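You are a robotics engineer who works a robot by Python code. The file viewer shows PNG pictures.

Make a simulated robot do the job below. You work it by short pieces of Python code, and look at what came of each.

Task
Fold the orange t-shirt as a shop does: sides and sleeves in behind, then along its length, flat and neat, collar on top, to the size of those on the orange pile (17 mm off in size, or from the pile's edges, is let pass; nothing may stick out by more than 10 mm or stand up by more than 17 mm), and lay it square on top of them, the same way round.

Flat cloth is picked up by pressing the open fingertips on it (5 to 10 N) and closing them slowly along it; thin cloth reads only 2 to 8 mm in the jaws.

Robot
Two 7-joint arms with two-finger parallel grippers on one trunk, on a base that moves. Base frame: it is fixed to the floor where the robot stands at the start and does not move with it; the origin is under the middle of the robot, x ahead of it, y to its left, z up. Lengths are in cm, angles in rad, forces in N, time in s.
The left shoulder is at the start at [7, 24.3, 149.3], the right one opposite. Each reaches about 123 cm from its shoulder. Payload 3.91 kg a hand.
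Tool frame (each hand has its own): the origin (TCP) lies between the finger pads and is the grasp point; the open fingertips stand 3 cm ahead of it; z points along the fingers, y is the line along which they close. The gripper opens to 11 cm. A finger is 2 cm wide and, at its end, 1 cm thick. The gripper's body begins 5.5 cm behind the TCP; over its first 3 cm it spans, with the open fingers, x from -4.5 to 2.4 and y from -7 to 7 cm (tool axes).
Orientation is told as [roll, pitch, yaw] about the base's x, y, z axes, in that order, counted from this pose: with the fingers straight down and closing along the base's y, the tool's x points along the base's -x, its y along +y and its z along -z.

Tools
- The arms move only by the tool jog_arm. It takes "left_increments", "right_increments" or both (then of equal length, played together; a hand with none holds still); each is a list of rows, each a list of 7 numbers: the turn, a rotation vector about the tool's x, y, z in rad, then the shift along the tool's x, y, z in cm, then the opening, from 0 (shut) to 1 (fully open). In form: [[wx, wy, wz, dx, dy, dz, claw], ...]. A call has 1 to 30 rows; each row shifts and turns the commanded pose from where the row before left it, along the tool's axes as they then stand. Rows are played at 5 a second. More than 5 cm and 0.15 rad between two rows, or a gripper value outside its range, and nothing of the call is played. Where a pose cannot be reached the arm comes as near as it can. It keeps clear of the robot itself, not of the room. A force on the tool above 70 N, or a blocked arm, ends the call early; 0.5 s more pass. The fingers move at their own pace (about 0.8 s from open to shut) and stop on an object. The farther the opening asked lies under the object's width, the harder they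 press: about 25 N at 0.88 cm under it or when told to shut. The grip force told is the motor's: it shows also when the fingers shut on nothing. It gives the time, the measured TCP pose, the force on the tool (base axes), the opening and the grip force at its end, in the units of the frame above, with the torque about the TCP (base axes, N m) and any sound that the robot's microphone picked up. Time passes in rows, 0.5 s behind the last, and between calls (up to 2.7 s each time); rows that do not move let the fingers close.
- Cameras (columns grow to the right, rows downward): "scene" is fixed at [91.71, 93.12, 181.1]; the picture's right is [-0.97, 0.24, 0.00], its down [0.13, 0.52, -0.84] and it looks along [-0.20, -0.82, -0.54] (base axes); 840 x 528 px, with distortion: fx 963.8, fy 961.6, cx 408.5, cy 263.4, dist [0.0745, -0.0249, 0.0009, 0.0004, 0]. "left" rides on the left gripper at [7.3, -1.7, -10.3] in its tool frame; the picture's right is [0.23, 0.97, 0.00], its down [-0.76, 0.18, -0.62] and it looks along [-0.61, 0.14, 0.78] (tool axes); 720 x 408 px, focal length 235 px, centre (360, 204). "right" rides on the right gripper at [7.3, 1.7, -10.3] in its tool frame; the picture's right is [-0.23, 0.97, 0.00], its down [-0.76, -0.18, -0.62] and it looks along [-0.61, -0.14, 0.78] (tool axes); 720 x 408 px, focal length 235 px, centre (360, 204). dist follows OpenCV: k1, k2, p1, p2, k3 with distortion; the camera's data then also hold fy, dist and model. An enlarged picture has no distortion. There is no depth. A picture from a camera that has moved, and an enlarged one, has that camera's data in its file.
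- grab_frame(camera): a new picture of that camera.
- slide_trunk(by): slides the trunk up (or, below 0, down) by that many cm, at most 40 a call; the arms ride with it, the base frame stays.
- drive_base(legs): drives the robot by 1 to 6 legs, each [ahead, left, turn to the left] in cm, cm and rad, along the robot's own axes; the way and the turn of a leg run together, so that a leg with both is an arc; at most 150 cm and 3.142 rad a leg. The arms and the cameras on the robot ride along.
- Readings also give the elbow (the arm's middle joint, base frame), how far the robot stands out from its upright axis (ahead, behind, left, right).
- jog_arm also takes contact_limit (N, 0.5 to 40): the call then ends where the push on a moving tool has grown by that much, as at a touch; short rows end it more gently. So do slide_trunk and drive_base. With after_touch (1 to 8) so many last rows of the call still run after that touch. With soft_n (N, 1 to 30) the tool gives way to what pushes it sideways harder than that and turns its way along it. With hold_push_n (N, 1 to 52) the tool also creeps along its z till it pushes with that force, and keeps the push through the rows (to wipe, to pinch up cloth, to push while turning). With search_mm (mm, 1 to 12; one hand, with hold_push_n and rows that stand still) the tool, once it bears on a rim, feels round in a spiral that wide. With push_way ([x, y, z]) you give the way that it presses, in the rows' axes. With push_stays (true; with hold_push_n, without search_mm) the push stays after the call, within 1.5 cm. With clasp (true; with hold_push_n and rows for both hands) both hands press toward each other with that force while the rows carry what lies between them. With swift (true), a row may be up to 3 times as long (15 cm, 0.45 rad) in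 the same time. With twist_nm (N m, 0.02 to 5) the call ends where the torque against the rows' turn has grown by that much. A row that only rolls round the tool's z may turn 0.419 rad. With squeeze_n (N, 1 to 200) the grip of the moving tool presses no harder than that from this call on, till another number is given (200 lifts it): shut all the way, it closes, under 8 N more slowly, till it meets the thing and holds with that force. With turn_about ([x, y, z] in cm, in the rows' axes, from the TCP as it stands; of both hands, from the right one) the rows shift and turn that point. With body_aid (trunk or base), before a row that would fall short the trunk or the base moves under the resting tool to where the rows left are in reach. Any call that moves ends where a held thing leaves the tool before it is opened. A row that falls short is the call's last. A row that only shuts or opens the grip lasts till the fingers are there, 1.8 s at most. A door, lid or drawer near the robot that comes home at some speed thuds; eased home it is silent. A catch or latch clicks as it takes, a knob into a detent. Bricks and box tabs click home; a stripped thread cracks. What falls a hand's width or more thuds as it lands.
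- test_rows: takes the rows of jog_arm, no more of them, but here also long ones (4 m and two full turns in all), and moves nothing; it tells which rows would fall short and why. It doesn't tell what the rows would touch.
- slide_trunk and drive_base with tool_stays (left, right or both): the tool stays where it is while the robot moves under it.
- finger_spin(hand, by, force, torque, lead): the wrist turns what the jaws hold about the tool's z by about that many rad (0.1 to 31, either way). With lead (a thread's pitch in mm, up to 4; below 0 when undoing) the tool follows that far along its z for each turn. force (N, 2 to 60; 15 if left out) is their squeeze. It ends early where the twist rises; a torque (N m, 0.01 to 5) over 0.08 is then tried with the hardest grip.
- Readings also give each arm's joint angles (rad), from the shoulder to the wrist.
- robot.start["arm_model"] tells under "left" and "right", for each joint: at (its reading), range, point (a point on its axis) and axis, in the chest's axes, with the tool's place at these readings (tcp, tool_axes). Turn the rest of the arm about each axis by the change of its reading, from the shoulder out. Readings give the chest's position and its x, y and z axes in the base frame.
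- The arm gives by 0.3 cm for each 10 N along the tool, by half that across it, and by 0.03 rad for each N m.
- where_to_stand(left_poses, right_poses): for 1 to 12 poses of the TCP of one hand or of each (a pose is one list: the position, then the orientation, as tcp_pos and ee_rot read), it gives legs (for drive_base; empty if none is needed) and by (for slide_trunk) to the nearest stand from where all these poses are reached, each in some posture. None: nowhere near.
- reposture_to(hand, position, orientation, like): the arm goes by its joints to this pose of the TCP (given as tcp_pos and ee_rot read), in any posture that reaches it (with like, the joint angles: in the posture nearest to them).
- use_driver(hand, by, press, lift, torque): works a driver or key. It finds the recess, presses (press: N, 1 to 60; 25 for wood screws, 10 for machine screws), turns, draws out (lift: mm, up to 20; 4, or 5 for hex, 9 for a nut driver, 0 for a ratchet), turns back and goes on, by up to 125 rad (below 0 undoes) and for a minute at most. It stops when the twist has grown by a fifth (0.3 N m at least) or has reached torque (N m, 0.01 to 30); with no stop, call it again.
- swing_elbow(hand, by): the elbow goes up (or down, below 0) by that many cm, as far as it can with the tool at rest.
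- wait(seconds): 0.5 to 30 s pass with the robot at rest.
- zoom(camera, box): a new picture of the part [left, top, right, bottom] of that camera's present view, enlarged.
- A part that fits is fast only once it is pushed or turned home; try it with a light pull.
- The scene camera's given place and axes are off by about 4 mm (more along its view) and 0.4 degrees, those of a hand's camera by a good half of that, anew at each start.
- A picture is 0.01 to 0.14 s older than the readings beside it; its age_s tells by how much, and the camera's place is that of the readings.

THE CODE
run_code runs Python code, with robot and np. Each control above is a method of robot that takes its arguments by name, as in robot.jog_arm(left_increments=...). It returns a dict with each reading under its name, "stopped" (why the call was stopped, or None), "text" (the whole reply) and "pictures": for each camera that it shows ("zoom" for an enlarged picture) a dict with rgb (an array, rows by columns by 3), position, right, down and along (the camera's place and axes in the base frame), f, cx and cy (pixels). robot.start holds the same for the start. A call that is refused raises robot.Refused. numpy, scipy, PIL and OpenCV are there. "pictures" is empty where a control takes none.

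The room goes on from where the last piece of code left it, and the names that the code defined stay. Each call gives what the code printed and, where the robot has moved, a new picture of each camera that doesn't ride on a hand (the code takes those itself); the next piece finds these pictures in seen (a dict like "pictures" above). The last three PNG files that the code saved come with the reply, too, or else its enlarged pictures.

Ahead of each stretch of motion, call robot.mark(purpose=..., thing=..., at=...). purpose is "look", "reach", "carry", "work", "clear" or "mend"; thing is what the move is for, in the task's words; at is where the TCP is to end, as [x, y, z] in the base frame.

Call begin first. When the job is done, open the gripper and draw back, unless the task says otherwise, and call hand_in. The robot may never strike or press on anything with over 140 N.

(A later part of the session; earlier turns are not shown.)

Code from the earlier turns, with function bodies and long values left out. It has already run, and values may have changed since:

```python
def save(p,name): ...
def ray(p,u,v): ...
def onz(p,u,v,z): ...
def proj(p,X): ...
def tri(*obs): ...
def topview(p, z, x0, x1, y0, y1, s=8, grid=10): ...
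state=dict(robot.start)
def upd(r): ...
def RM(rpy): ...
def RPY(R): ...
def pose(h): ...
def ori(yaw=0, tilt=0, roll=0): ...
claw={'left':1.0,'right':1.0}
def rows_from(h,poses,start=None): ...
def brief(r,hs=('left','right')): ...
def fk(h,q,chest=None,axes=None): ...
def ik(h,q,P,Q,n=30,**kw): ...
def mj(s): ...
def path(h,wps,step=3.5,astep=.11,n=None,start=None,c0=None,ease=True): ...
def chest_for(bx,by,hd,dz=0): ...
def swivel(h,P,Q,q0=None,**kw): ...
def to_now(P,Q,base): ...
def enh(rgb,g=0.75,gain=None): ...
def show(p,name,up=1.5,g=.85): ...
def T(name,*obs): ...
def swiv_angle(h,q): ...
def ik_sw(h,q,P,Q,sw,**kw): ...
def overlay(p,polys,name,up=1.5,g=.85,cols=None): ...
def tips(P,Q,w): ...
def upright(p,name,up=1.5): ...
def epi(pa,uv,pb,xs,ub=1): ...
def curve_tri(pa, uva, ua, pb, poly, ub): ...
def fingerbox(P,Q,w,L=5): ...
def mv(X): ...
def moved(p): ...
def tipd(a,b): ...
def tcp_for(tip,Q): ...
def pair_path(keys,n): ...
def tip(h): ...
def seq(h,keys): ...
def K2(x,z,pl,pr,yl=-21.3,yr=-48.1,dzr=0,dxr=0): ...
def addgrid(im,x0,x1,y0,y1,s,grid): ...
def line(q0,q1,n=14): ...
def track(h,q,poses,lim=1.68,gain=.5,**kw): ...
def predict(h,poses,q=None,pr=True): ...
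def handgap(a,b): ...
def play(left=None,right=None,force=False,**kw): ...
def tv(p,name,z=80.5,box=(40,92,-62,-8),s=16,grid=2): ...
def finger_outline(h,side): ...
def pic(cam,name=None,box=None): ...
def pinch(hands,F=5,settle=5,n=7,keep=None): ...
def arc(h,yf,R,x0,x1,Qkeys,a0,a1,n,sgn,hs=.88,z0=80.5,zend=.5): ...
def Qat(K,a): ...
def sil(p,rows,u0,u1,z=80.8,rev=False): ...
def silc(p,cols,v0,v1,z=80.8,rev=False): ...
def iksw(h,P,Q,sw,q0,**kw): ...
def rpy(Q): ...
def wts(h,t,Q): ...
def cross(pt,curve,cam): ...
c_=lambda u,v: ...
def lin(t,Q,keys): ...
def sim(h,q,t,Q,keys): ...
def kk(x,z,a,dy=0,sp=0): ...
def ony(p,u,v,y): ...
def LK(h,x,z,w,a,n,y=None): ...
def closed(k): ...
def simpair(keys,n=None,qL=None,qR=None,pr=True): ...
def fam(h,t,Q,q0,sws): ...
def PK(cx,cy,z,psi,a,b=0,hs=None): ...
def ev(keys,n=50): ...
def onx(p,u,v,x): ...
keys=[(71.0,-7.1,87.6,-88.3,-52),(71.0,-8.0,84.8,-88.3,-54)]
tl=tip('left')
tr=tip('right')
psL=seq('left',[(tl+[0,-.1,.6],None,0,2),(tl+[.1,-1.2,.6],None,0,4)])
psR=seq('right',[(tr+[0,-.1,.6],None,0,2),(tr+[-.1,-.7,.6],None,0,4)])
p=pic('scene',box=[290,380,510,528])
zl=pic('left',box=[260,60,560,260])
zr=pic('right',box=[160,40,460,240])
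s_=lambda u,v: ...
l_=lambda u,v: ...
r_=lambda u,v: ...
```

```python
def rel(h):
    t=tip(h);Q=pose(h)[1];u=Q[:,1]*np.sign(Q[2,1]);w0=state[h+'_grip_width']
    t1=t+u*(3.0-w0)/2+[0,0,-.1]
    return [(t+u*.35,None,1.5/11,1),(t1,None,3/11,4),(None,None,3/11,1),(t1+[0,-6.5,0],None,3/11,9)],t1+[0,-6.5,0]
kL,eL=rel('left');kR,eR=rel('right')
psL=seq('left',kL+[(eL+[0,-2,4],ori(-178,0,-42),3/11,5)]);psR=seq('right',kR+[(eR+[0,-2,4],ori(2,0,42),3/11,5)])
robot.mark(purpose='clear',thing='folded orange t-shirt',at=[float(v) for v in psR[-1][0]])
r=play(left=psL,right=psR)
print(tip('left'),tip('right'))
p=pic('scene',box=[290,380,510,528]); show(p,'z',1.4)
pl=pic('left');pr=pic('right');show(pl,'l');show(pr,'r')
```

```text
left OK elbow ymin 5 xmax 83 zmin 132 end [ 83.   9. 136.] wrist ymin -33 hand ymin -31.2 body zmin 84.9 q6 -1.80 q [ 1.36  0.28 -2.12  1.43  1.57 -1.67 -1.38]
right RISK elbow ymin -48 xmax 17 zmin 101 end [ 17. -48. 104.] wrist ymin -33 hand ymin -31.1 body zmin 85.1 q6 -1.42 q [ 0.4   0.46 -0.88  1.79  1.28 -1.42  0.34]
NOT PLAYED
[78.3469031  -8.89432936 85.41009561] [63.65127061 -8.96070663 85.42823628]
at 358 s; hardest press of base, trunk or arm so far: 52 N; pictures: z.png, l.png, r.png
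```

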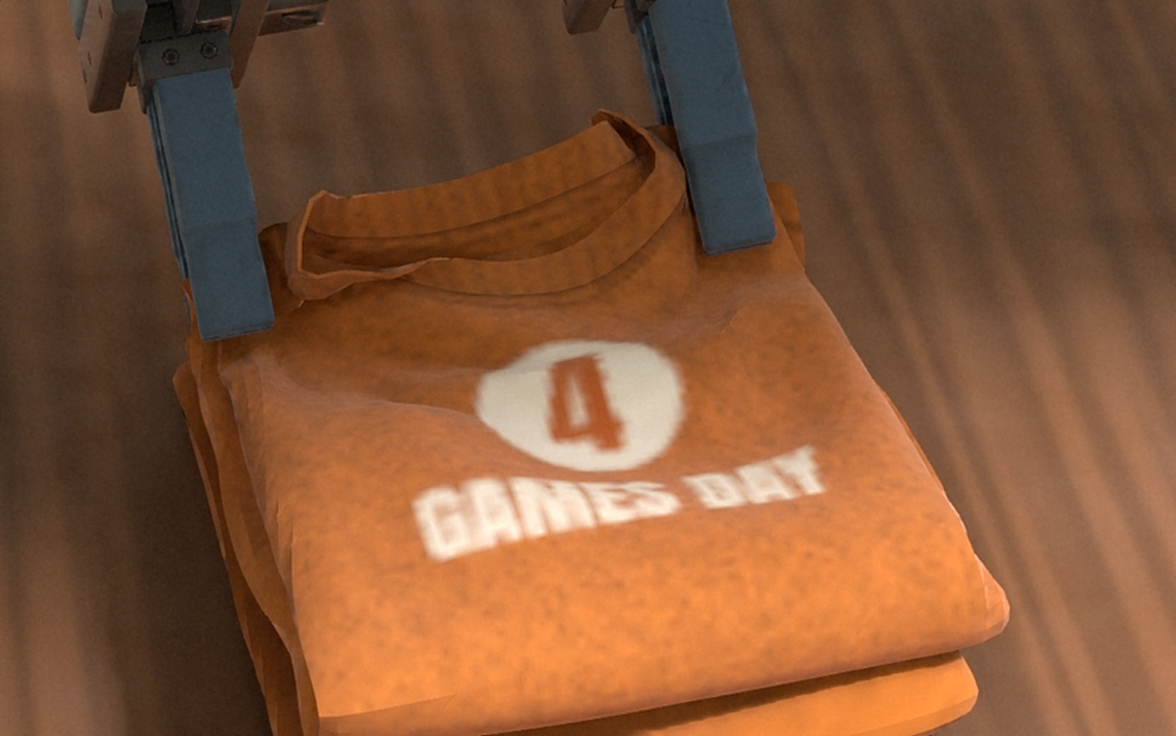

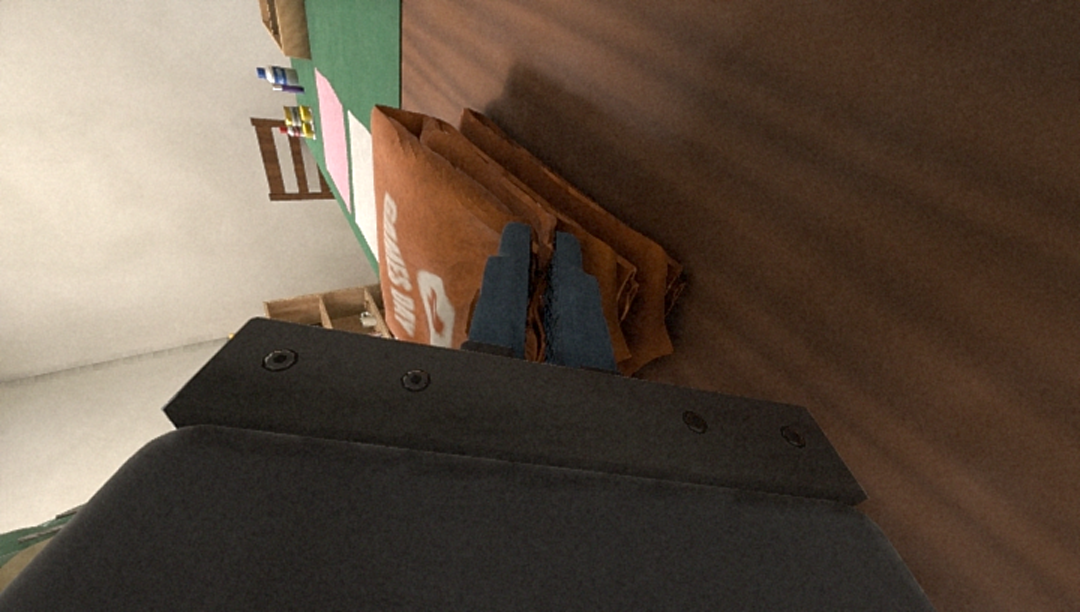

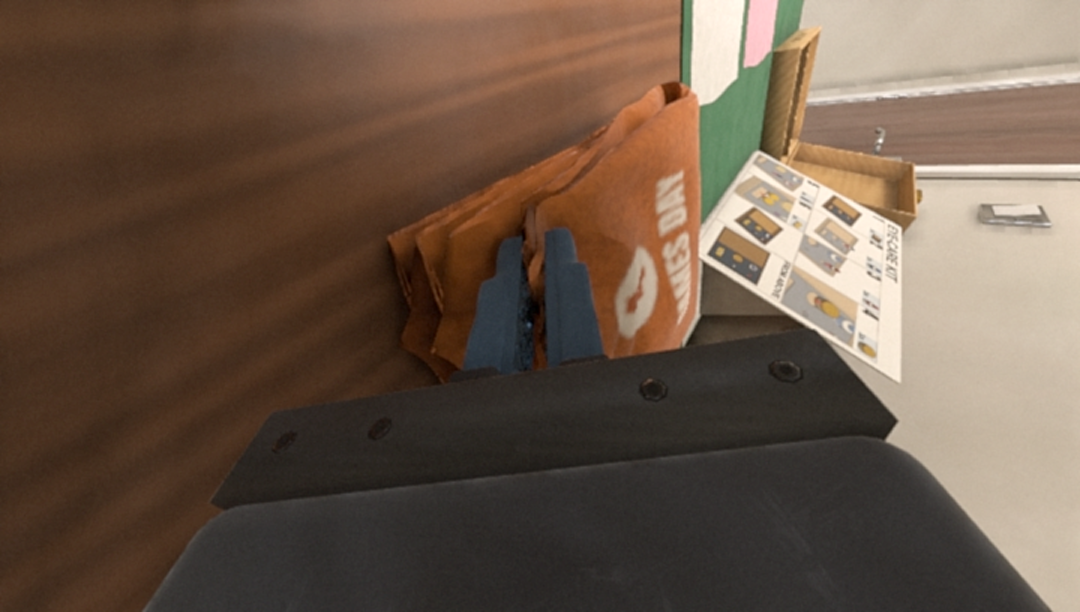

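```python
psL=seq('left',kL+[(eL+[0,-.5,4],ori(-178,0,-44),3/11,4)]);psR=seq('right',kR+[(eR+[0,0,4],ori(-3,0,44),3/11,4)])
robot.mark(purpose='clear',thing='folded orange t-shirt',at=[float(v) for v in psR[-1][0]])
r=play(left=psL,right=psR)
print(tip('left'),tip('right'))
p=pic('scene',box=[290,380,510,528]); show(p,'z',1.4)
pl=pic('left');pr=pic('right');show(pl,'l');show(pr,'r')
```

```text
left OK elbow ymin 5 xmax 83 zmin 132 end [ 83.   9. 136.] wrist ymin -33 hand ymin -30.0 body zmin 84.9 q6 -1.80 q [ 1.36  0.29 -2.13  1.44  1.57 -1.69 -1.38]
right OK elbow ymin -47 xmax 17 zmin 101 end [ 16. -47. 103.] wrist ymin -33 hand ymin -30.1 body zmin 85.1 q6 -1.37 q [ 0.36  0.45 -0.87  1.82  1.26 -1.36  0.41]
t 363.0 stopped: None
  left p [78.41, -17.41, 92.41] rot [-0.766, 0.0, -3.108] F [0.3, 0.5, -0.2] w 2.98 gf 0.1 elb [83.0, 10.3, 136.1] q [1.353, 0.312, -2.108, 1.473, 1.55, -1.703, -1.363]
  right p [63.52, -16.81, 92.33] rot [0.771, -0.005, -0.051] F [-0.5, 0.7, 0.5] w 3.0 gf 0.1 elb [15.2, -47.0, 103.1] q [0.347, 0.449, -0.871, 1.836, 1.244, -1.358, 0.412]
  base [13.9, 5.18, -0.508] chest [15.28, 4.49, 149.19] out [80.0, 27.0, 47.0, 54.0]
[ 78.34014801 -15.33139926  90.24793162] [ 63.63731645 -14.72270821  90.17838437]
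at 363 s; hardest press of base, trunk or arm so far: 52 N; pictures: scene, z.png, l.png, r.png
```

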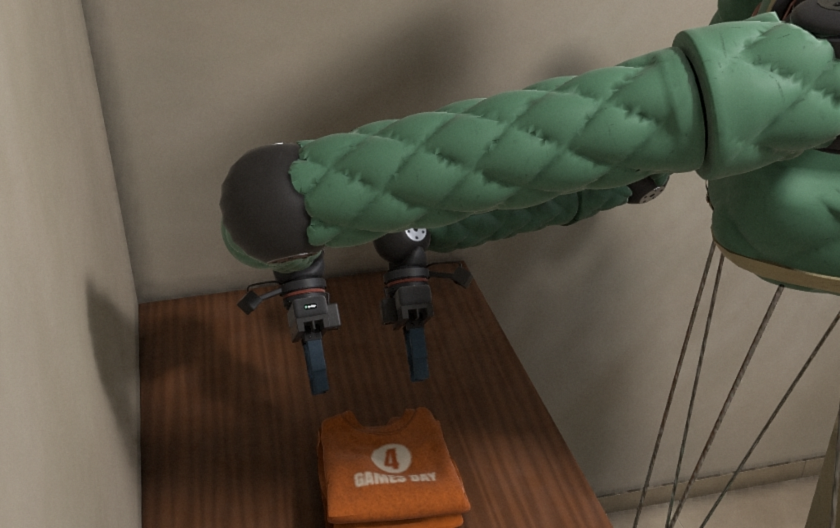

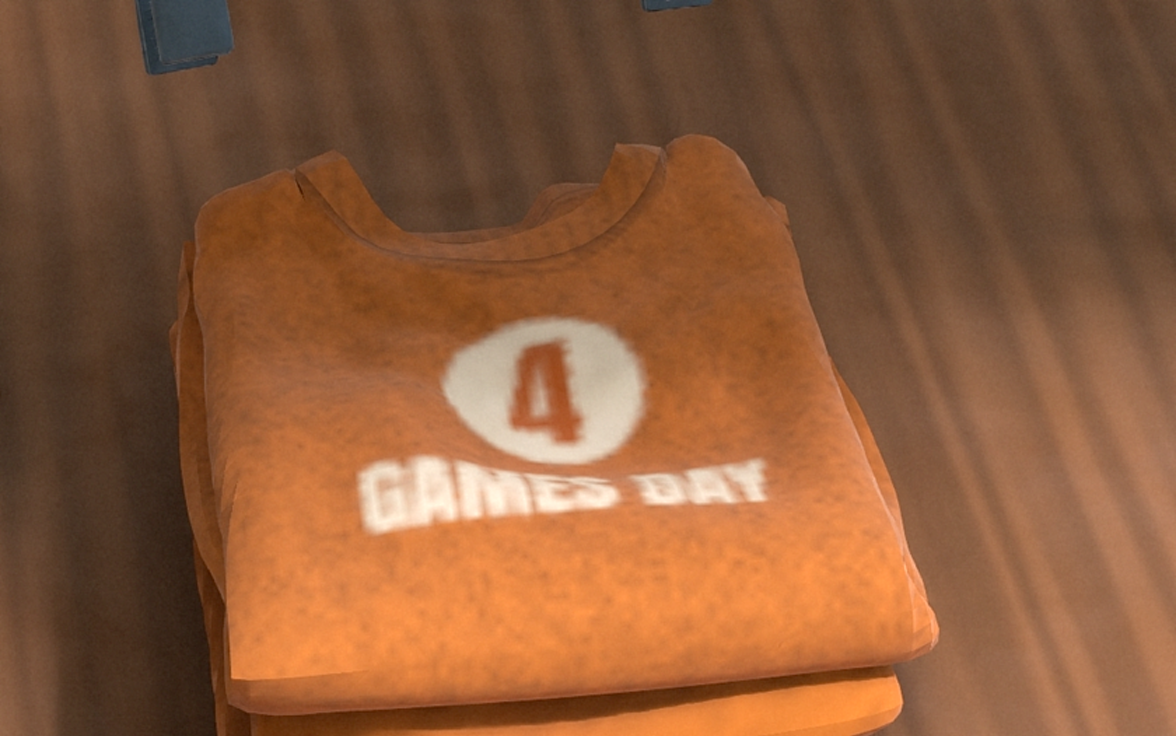

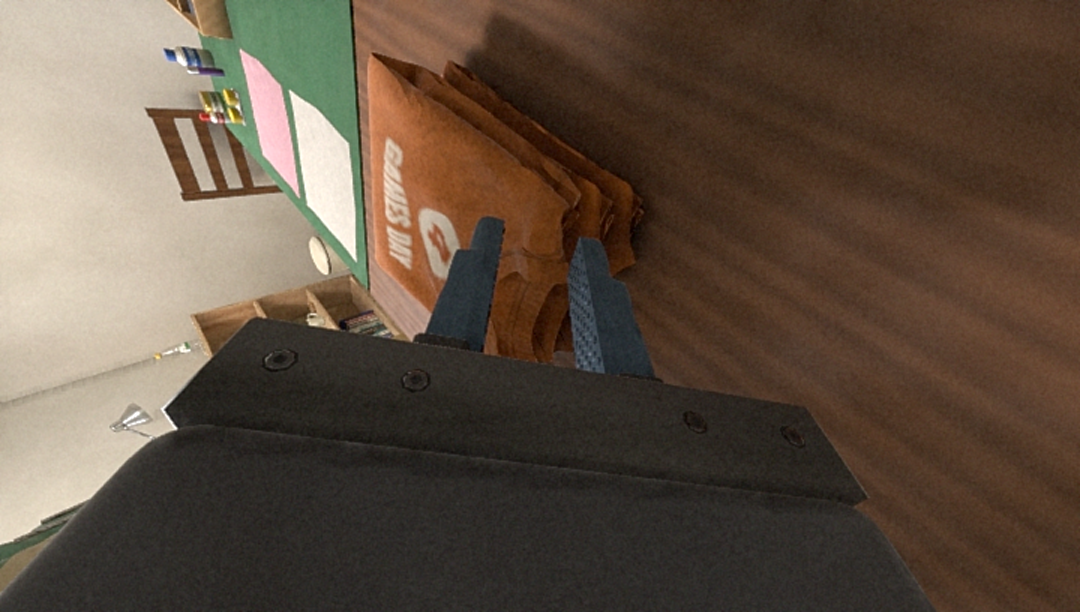

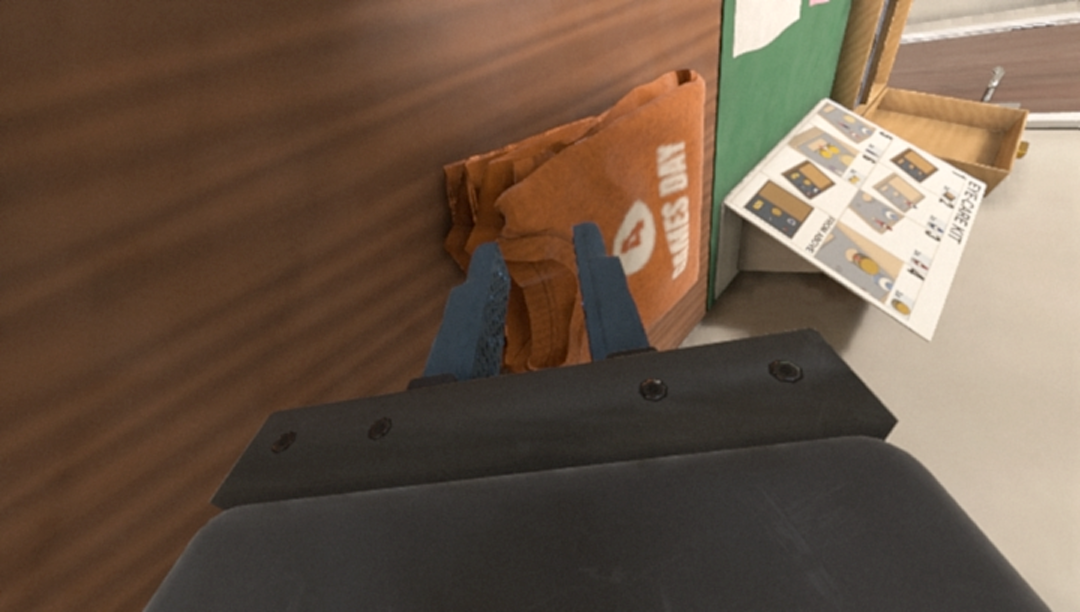

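```python
zl=pic('left',box=[220,20,460,260]);zr=pic('right',box=[270,30,490,260]);show(zl,'l',1.9);show(zr,'r',1.9)
p=pic('scene',box=[305,400,485,528]); show(p,'z',1.5)
```

```text
at 363 s; hardest press of base, trunk or arm so far: 52 N; pictures: l.png, r.png, z.png
```

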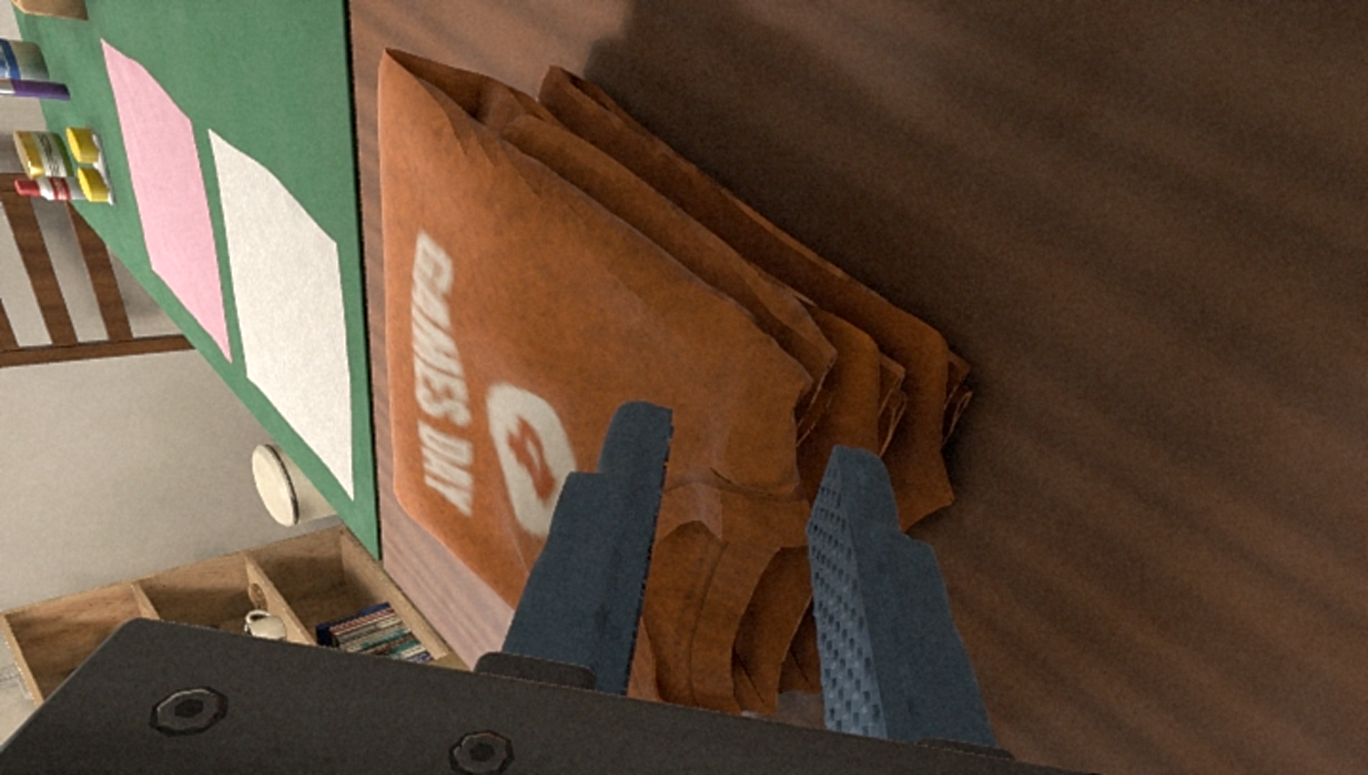

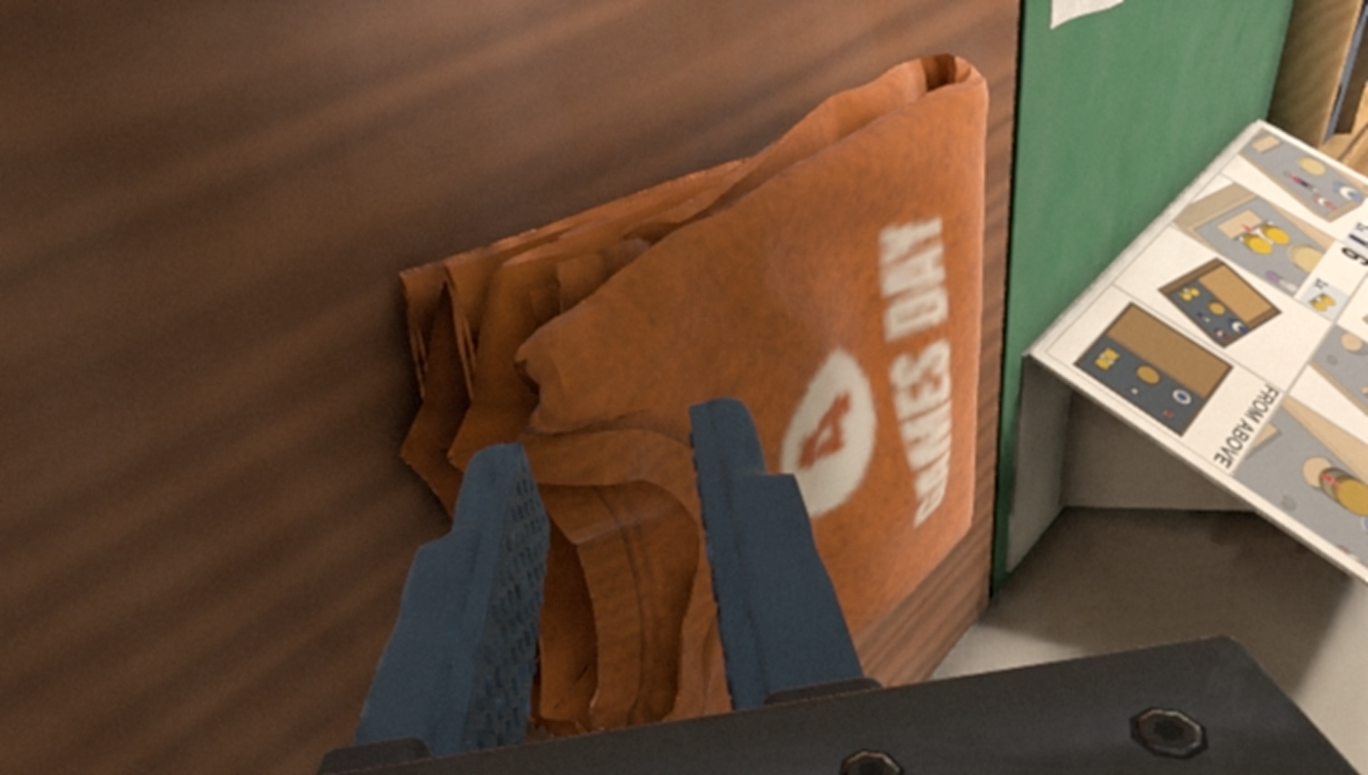

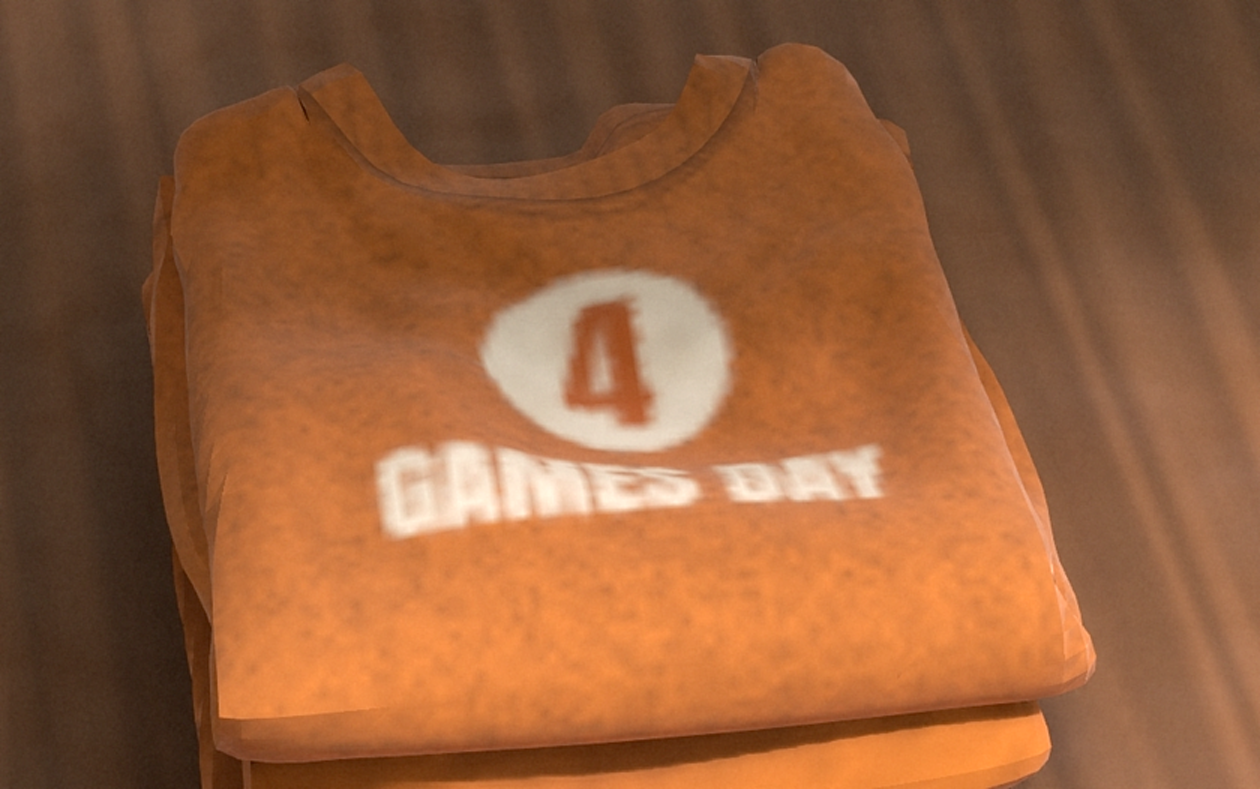

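```python
s_=lambda u,v:(p,u/1.5,v/1.5);l_=lambda u,v:(zl,u/1.9,v/1.9);r_=lambda u,v:(zr,u/1.9,v/1.9)
T('G top',s_(376,462),l_(452,260),r_(914,526));T('G bot',s_(388,538),l_(420,232));T('Y top',s_(882,447),l_(470,515),r_(880,228));T('Y bot',s_(884,496),l_(425,482),r_(940,217))
T('4 centre',s_(608,362),l_(530,455),r_(825,435));T('S end',s_(697,485),r_(922,343),l_(447,428))
T('far fold top',s_(219,718),l_(386,49));T('far fold top',s_(219,718),r_(972,525));T('near fold',s_(1096,662),r_(940,55));T('near fold top',s_(1062,640),r_(985,85),l_(396,497))
T('collar far tip',s_(347,64),l_(718,535));T('collar far seam',s_(296,88),l_(790,497));T('collar far seam2',s_(308,118),l_(712,472));T('collar near tip',s_(696,56),r_(535,484));T('collar near seam',s_(757,62),r_(527,433))
T('shoulder far',s_(182,138),l_(808,385));T('shoulder near',s_(800,43),r_(518,357));T('hem far',s_(160,179),l_(834,355));T('hem near',s_(903,126),r_(560,263))
T('neck low',s_(520,178),l_(645,640));T('neck low',s_(520,178),r_(690,600))
print('pile (z assumed)')
for nm,c,uv,z_ in [('top near fold',s_,(1050,750),82.9),('top far shoulder',l_,(876,345),82.5),('top far hem',l_,(904,372),82.1),('low far shoulder',l_,(946,345),80.8),('low far hem',l_,(970,370),80.3),('low far fold',l_,(553,66),81),('low far collar',l_,(952,503),80.9),('top near shoulder',r_,(503,265),82.4),('top near hem',r_,(444,262),82.0),('low near hem',r_,(400,274),80.3),('top near collar',r_,(450,458),82.7),('low near collar',r_,(401,455),80.9)]:
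    print(nm,onz(*c(*uv),z_).round(1))
print(zl['position'],zr['position'])
```

```text
G top [76.5 -0.3 87.8] [0.1  0.12 0.14]
G bot [76.6  2.  87.8] [0.01 0.01]
Y top [65.5  0.6 86.4] [0.2  0.12 0.2 ]
Y bot [66.   2.8 87.2] [0.17 0.11 0.19]
4 centre [70.8 -3.4 86.5] [0.19 0.17 0.19]
S end [69.7  1.3 87.2] [0.14 0.15 0.13]
far fold top [80.9  5.4 87. ] [0.02 0.02]
far fold top [81.   5.5 87.1] [0.06 0.06]
near fold [62.3  6.5 85.1] [0.17 0.17]
near fold top [63.1  6.7 86.6] [0.34 0.4  0.43]
collar far tip [ 74.6 -13.2  87.8] [0.01 0.01]
collar far seam [ 75.8 -14.1  86.5] [0.15 0.15]
collar far seam2 [ 75.8 -12.1  87.4] [0. 0.]
collar near tip [ 66.  -14.   85.6] [0.05 0.05]
collar near seam [ 64.7 -13.7  85.5] [0.14 0.14]
shoulder far [ 78.6 -13.3  86.2] [0.08 0.08]
shoulder near [ 63.2 -13.5  85.8] [0.3 0.3]
hem far [ 79.2 -13.2  85.2] [0.06 0.06]
hem near [ 61.7 -11.   85.1] [0.11 0.11]
neck low [ 70.1 -10.9  86.8] [1.4 1.4]
neck low [ 71.6 -10.7  86.3] [0.7 0.7]
pile (z assumed)
top near fold [63.2  6.8 82.9]
top far shoulder [ 79.  -12.6  82.5]
top far hem [ 78.6 -13.5  82.1]
low far shoulder [ 79.3 -13.8  80.8]
low far hem [ 78.9 -14.5  80.3]
low far fold [81.3  5.  81. ]
low far collar [ 75.4 -16.1  80.9]
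top near shoulder [ 62.1 -10.8  82.4]
top near hem [ 61.5 -12.2  82. ]
low near hem [ 61.7 -12.6  80.3]
top near collar [ 65.7 -14.6  82.7]
low near collar [ 65.8 -15.1  80.9]
[ 86.   -22.97 100.96] [ 55.92 -22.38 100.82]
at 363 s; hardest press of base, trunk or arm so far: 52 N; pictures: none, as the robot has not moved
```

```python
QL=ori(-186,0,0);QR=ori(-6,0,0)
psL=seq('left',[((78.3,-6,91),ori(-183,0,-20),.3,7),((78.3,1.7,89.6),QL,.3,7),((78.3,1.7,85.9),QL,.3,5)])
psR=seq('right',[((64.3,-5,91),ori(-5,0,20),.3,7),((64.8,3.1,89.6),QR,.3,7),((64.8,3.1,85.9),QR,.3,5)])
robot.mark(purpose='work',thing='press the folded orange t-shirt flat',at=[64.8,3.1,88])
r=play(left=psL,right=psR)
if r:
    z6=[[0,0,0,0,0,0,.3]]*9
    r=upd(robot.jog_arm(left_increments=z6,right_increments=z6,hold_push_n=8));brief(r);print(tip('left'),tip('right'))
p=pic('scene',box=[305,400,485,528]); show(p,'z',1.5)
pl=pic('left');pr=pic('right');show(pl,'l');show(pr,'r')
```

```text
left OK elbow ymin 12 xmax 86 zmin 136 end [ 82.  42. 138.] wrist ymin -28 hand ymin -28.2 body zmin 92.3 q6 -1.66 q [ 1.31  0.9  -2.11  1.93  1.07 -0.96 -1.5 ]
right OK elbow ymin -47 xmax 33 zmin 103 end [ 32. -34. 103.] wrist ymin -28 hand ymin -27.7 body zmin 92.2 q6 -1.80 q [ 0.52  0.1  -1.33  1.73  0.53 -1.74  1.  ]
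t 367.8 stopped: None
  left p [78.35, 1.8, 88.91] rot [0.0, -0.002, 3.037] F [-0.2, 0.1, 2.0] w 3.26 gf 0.0 elb [81.6, 41.9, 138.2] q [1.314, 0.906, -2.115, 1.951, 1.063, -0.97, -1.487]
  right p [64.9, 3.07, 88.88] rot [-0.004, 0.004, -0.11] F [0.1, 0.9, 1.0] w 3.29 gf 0.0 elb [31.1, -34.0, 102.2] q [0.501, 0.099, -1.318, 1.745, 0.511, -1.759, 0.99]
  base [13.9, 5.18, -0.508] chest [15.39, 5.14, 149.15] out [66.0, 27.0, 75.0, 33.0]
t 370.0 stopped: None
  left p [78.37, 1.75, 88.31] rot [0.002, -0.002, 3.037] F [-0.7, 0.5, 6.3] w 3.24 gf 0.1 elb [81.6, 41.7, 137.9] q [1.304, 0.901, -2.114, 1.939, 1.061, -0.962, -1.489]
  right p [64.93, 3.05, 88.12] rot [-0.002, 0.002, -0.11] F [0.0, 1.1, 7.2] w 3.29 gf 0.1 elb [30.9, -33.9, 102.0] q [0.496, 0.099, -1.319, 1.733, 0.506, -1.745, 0.984]
  base [13.9, 5.18, -0.508] chest [15.3, 5.14, 149.16] out [67.0, 27.0, 75.0, 33.0]
[78.36340639  1.7446592  85.310012  ] [64.92337761  3.04469494 85.120012  ]
at 370 s; hardest press of base, trunk or arm so far: 52 N; pictures: scene, z.png, l.png, r.png
```

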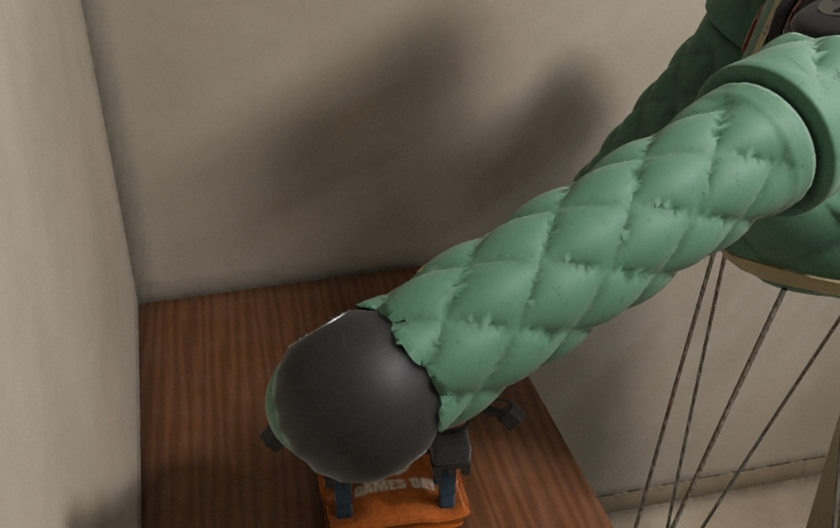

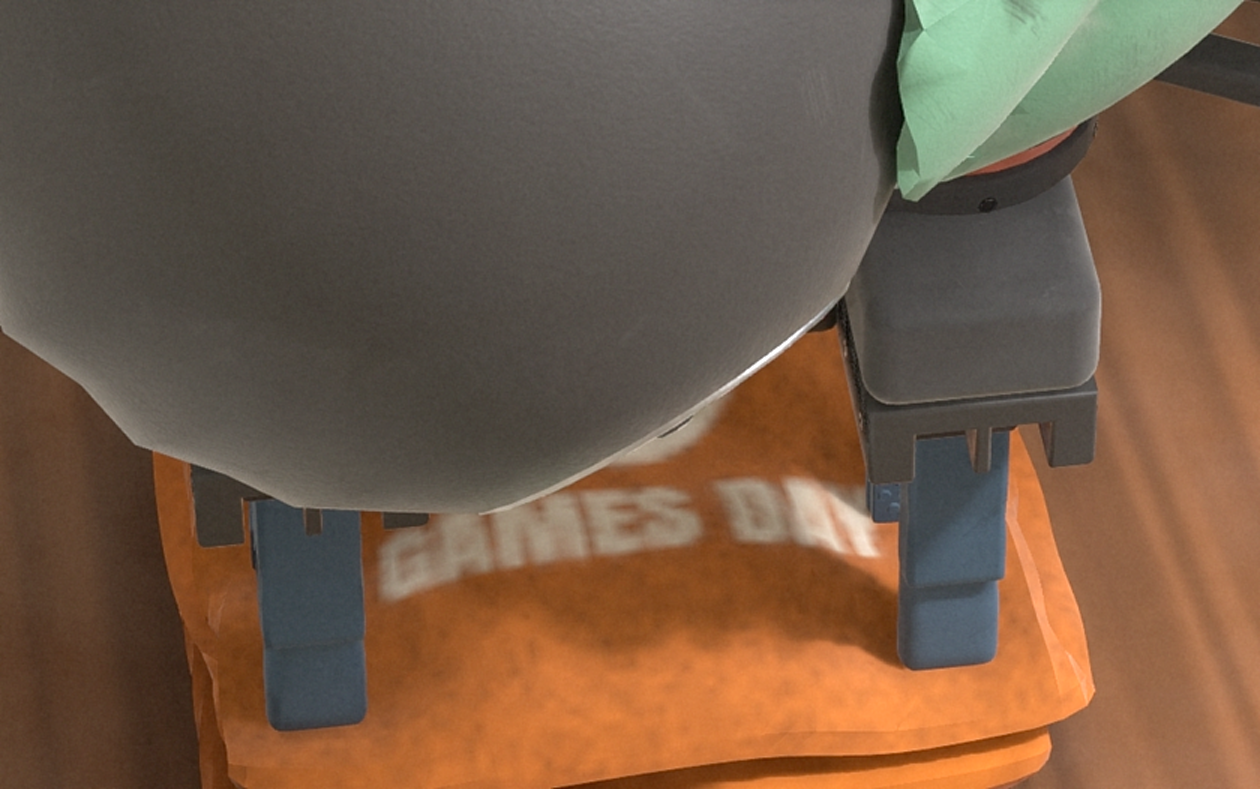

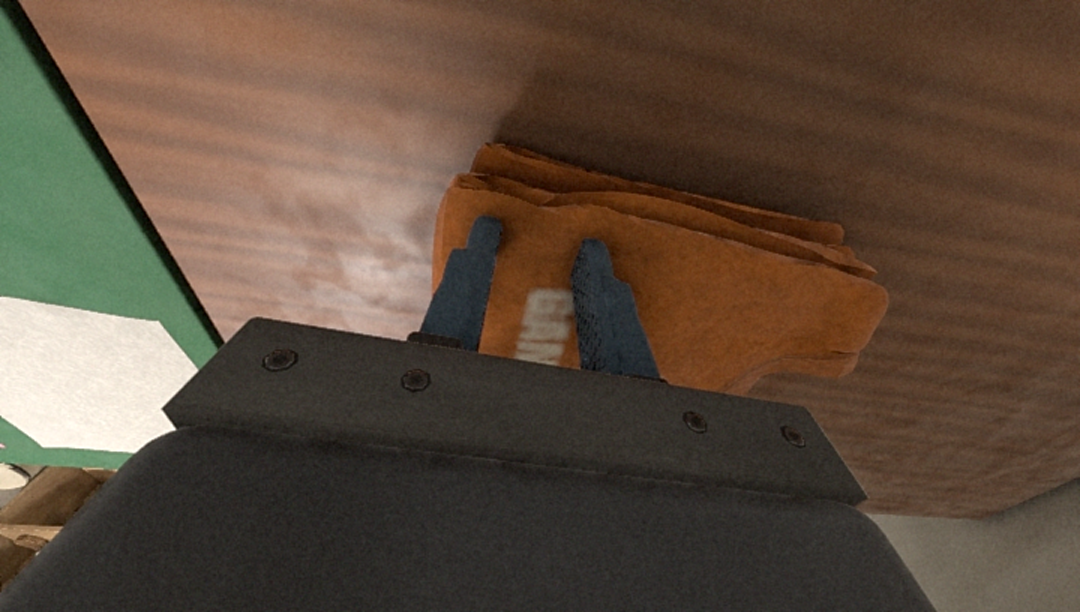

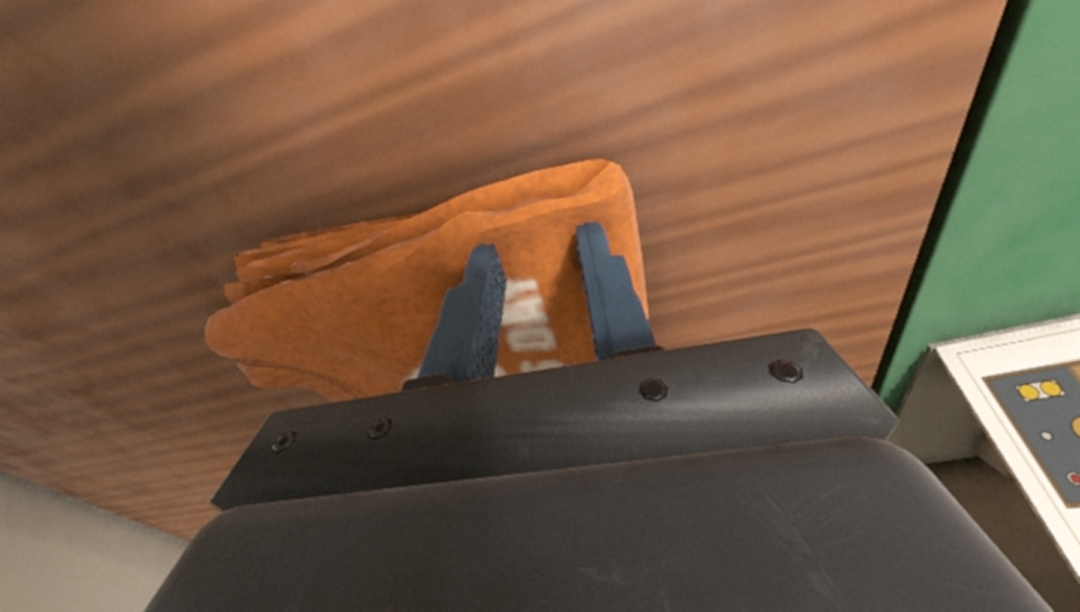

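```python
psL=seq('left',[((78.3,1.7,89.3),QL,.3,4),((76.2,-10.5,90.5),ori(-186,0,-15),0.0,9)])
robot.mark(purpose='reach',thing='collar of the folded t-shirt, to lay it flat',at=[76,-11,90])
r=play(left=psL)
p=pic('scene',box=[305,400,485,528]); show(p,'z',1.5)
pl=pic('left');show(pl,'l');pr=pic('right')
```

```text
left OK elbow ymin 25 xmax 86 zmin 138 end [ 86.  25. 138.] wrist ymin -16 hand ymin -21.0 body zmin 94.8 q6 -1.30 q [ 1.37  0.58 -2.07  1.82  1.27 -1.3  -1.38]
t 373.5 stopped: None
  left p [76.07, -11.34, 93.13] rot [-0.265, 0.0, 3.039] F [-0.5, 0.0, -0.3] w 0.0 gf 19.7 elb [85.1, 25.2, 138.5] q [1.379, 0.595, -2.08, 1.848, 1.258, -1.299, -1.361]
  base [13.9, 5.18, -0.508] chest [15.36, 4.83, 149.13] out [72.0, 27.0, 61.0, 33.0]
at 374 s; hardest press of base, trunk or arm so far: 52 N; pictures: scene, z.png, l.png
```

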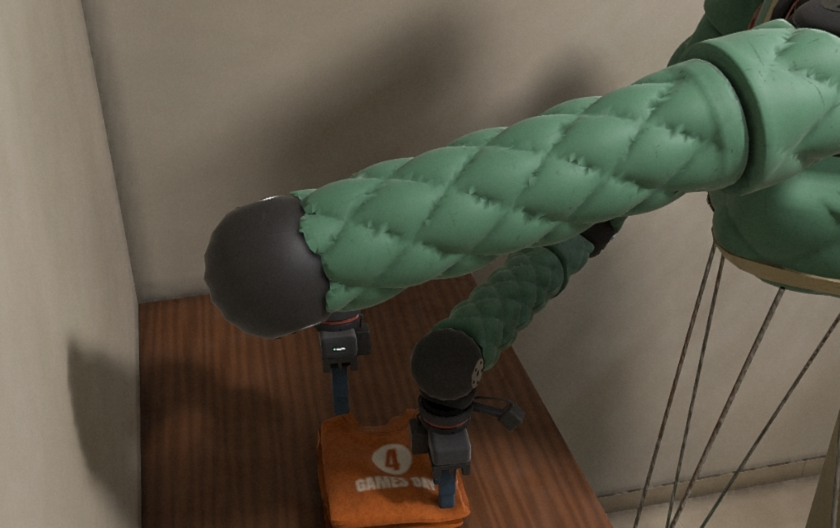

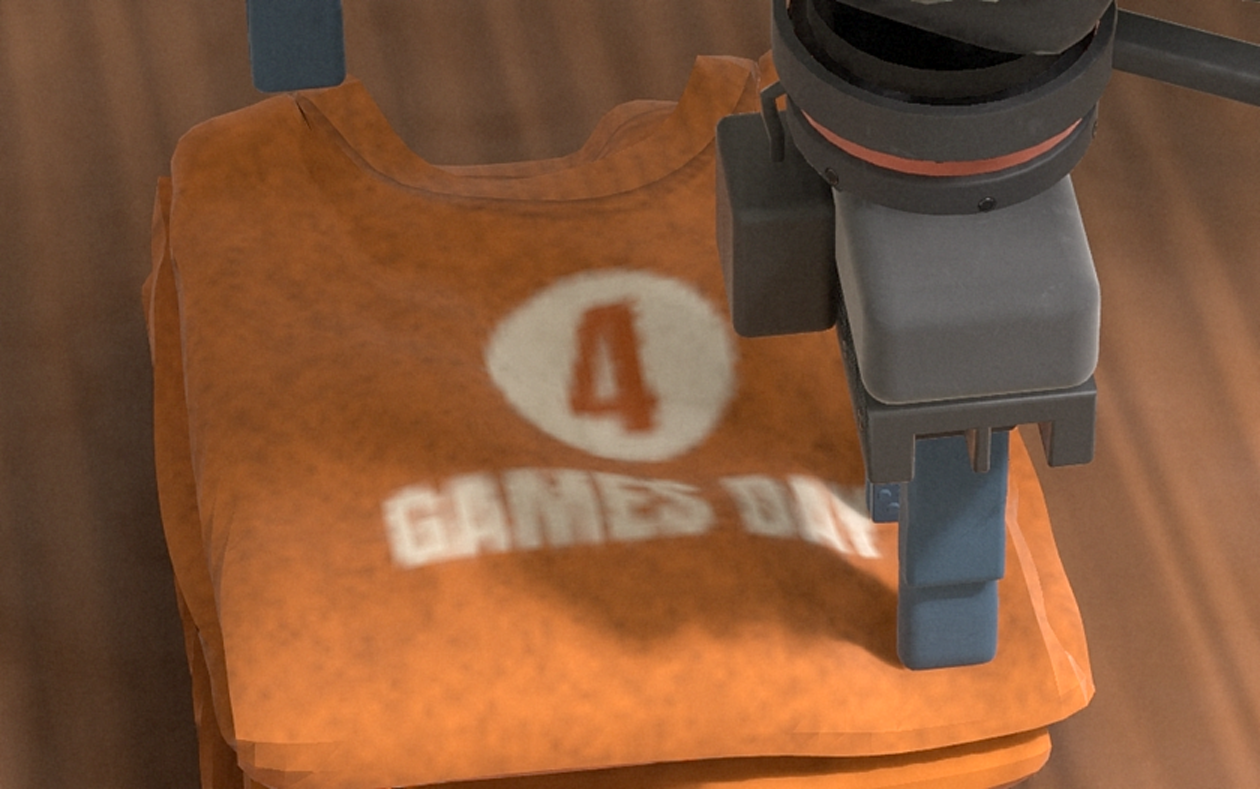

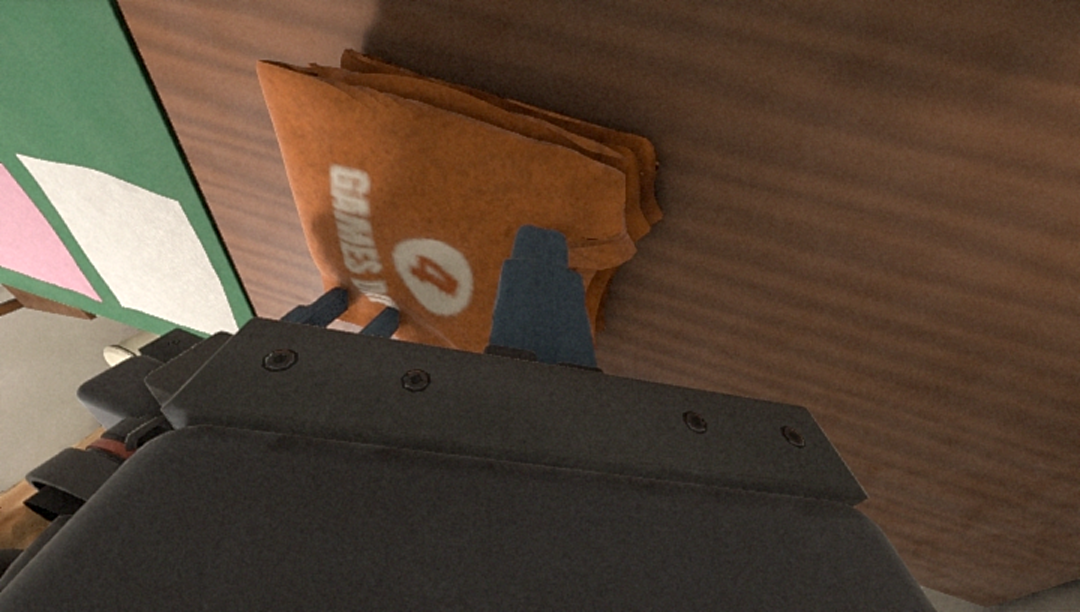

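```python
print(tip('left'),tip('right'),claw)
zl=pic('left',box=[160,20,460,230]);show(zl,'l',1.9)
s_=lambda u,v:(p,u/1.5,v/1.5);l_=lambda u,v:(pl,u/1.5,v/1.5)
T('G top',s_(385,495),l_(366,170));T('G bot',s_(397,568),l_(332,166));T('4 centre',s_(613,367),l_(436,275));T('far fold top',s_(234,741),l_(258,61));T('shoulder far',s_(177,143),l_(625,173))
zc=pic('left',box=[360,120,450,210]);show(zc,'c',1.6)
zs=pic('scene',box=[320,400,400,450]);show(zs,'z',1.3)
```

```text
[ 76.15046857 -10.55840356  90.2347225 ] [64.91741391  3.0253536  85.12003   ] {'left': 0.0, 'right': 0.3}
G top [76.5  0.1 87.1] [0.19 0.19]
G bot [76.5  2.2 87. ] [0. 0.]
4 centre [70.6 -3.3 86.3] [0.11 0.11]
far fold top [80.7  5.7 86.5] [0.02 0.02]
shoulder far [ 78.9 -13.1  86.3] [0.15 0.15]
at 374 s; hardest press of base, trunk or arm so far: 52 N; pictures: l.png, c.png, z.png
```

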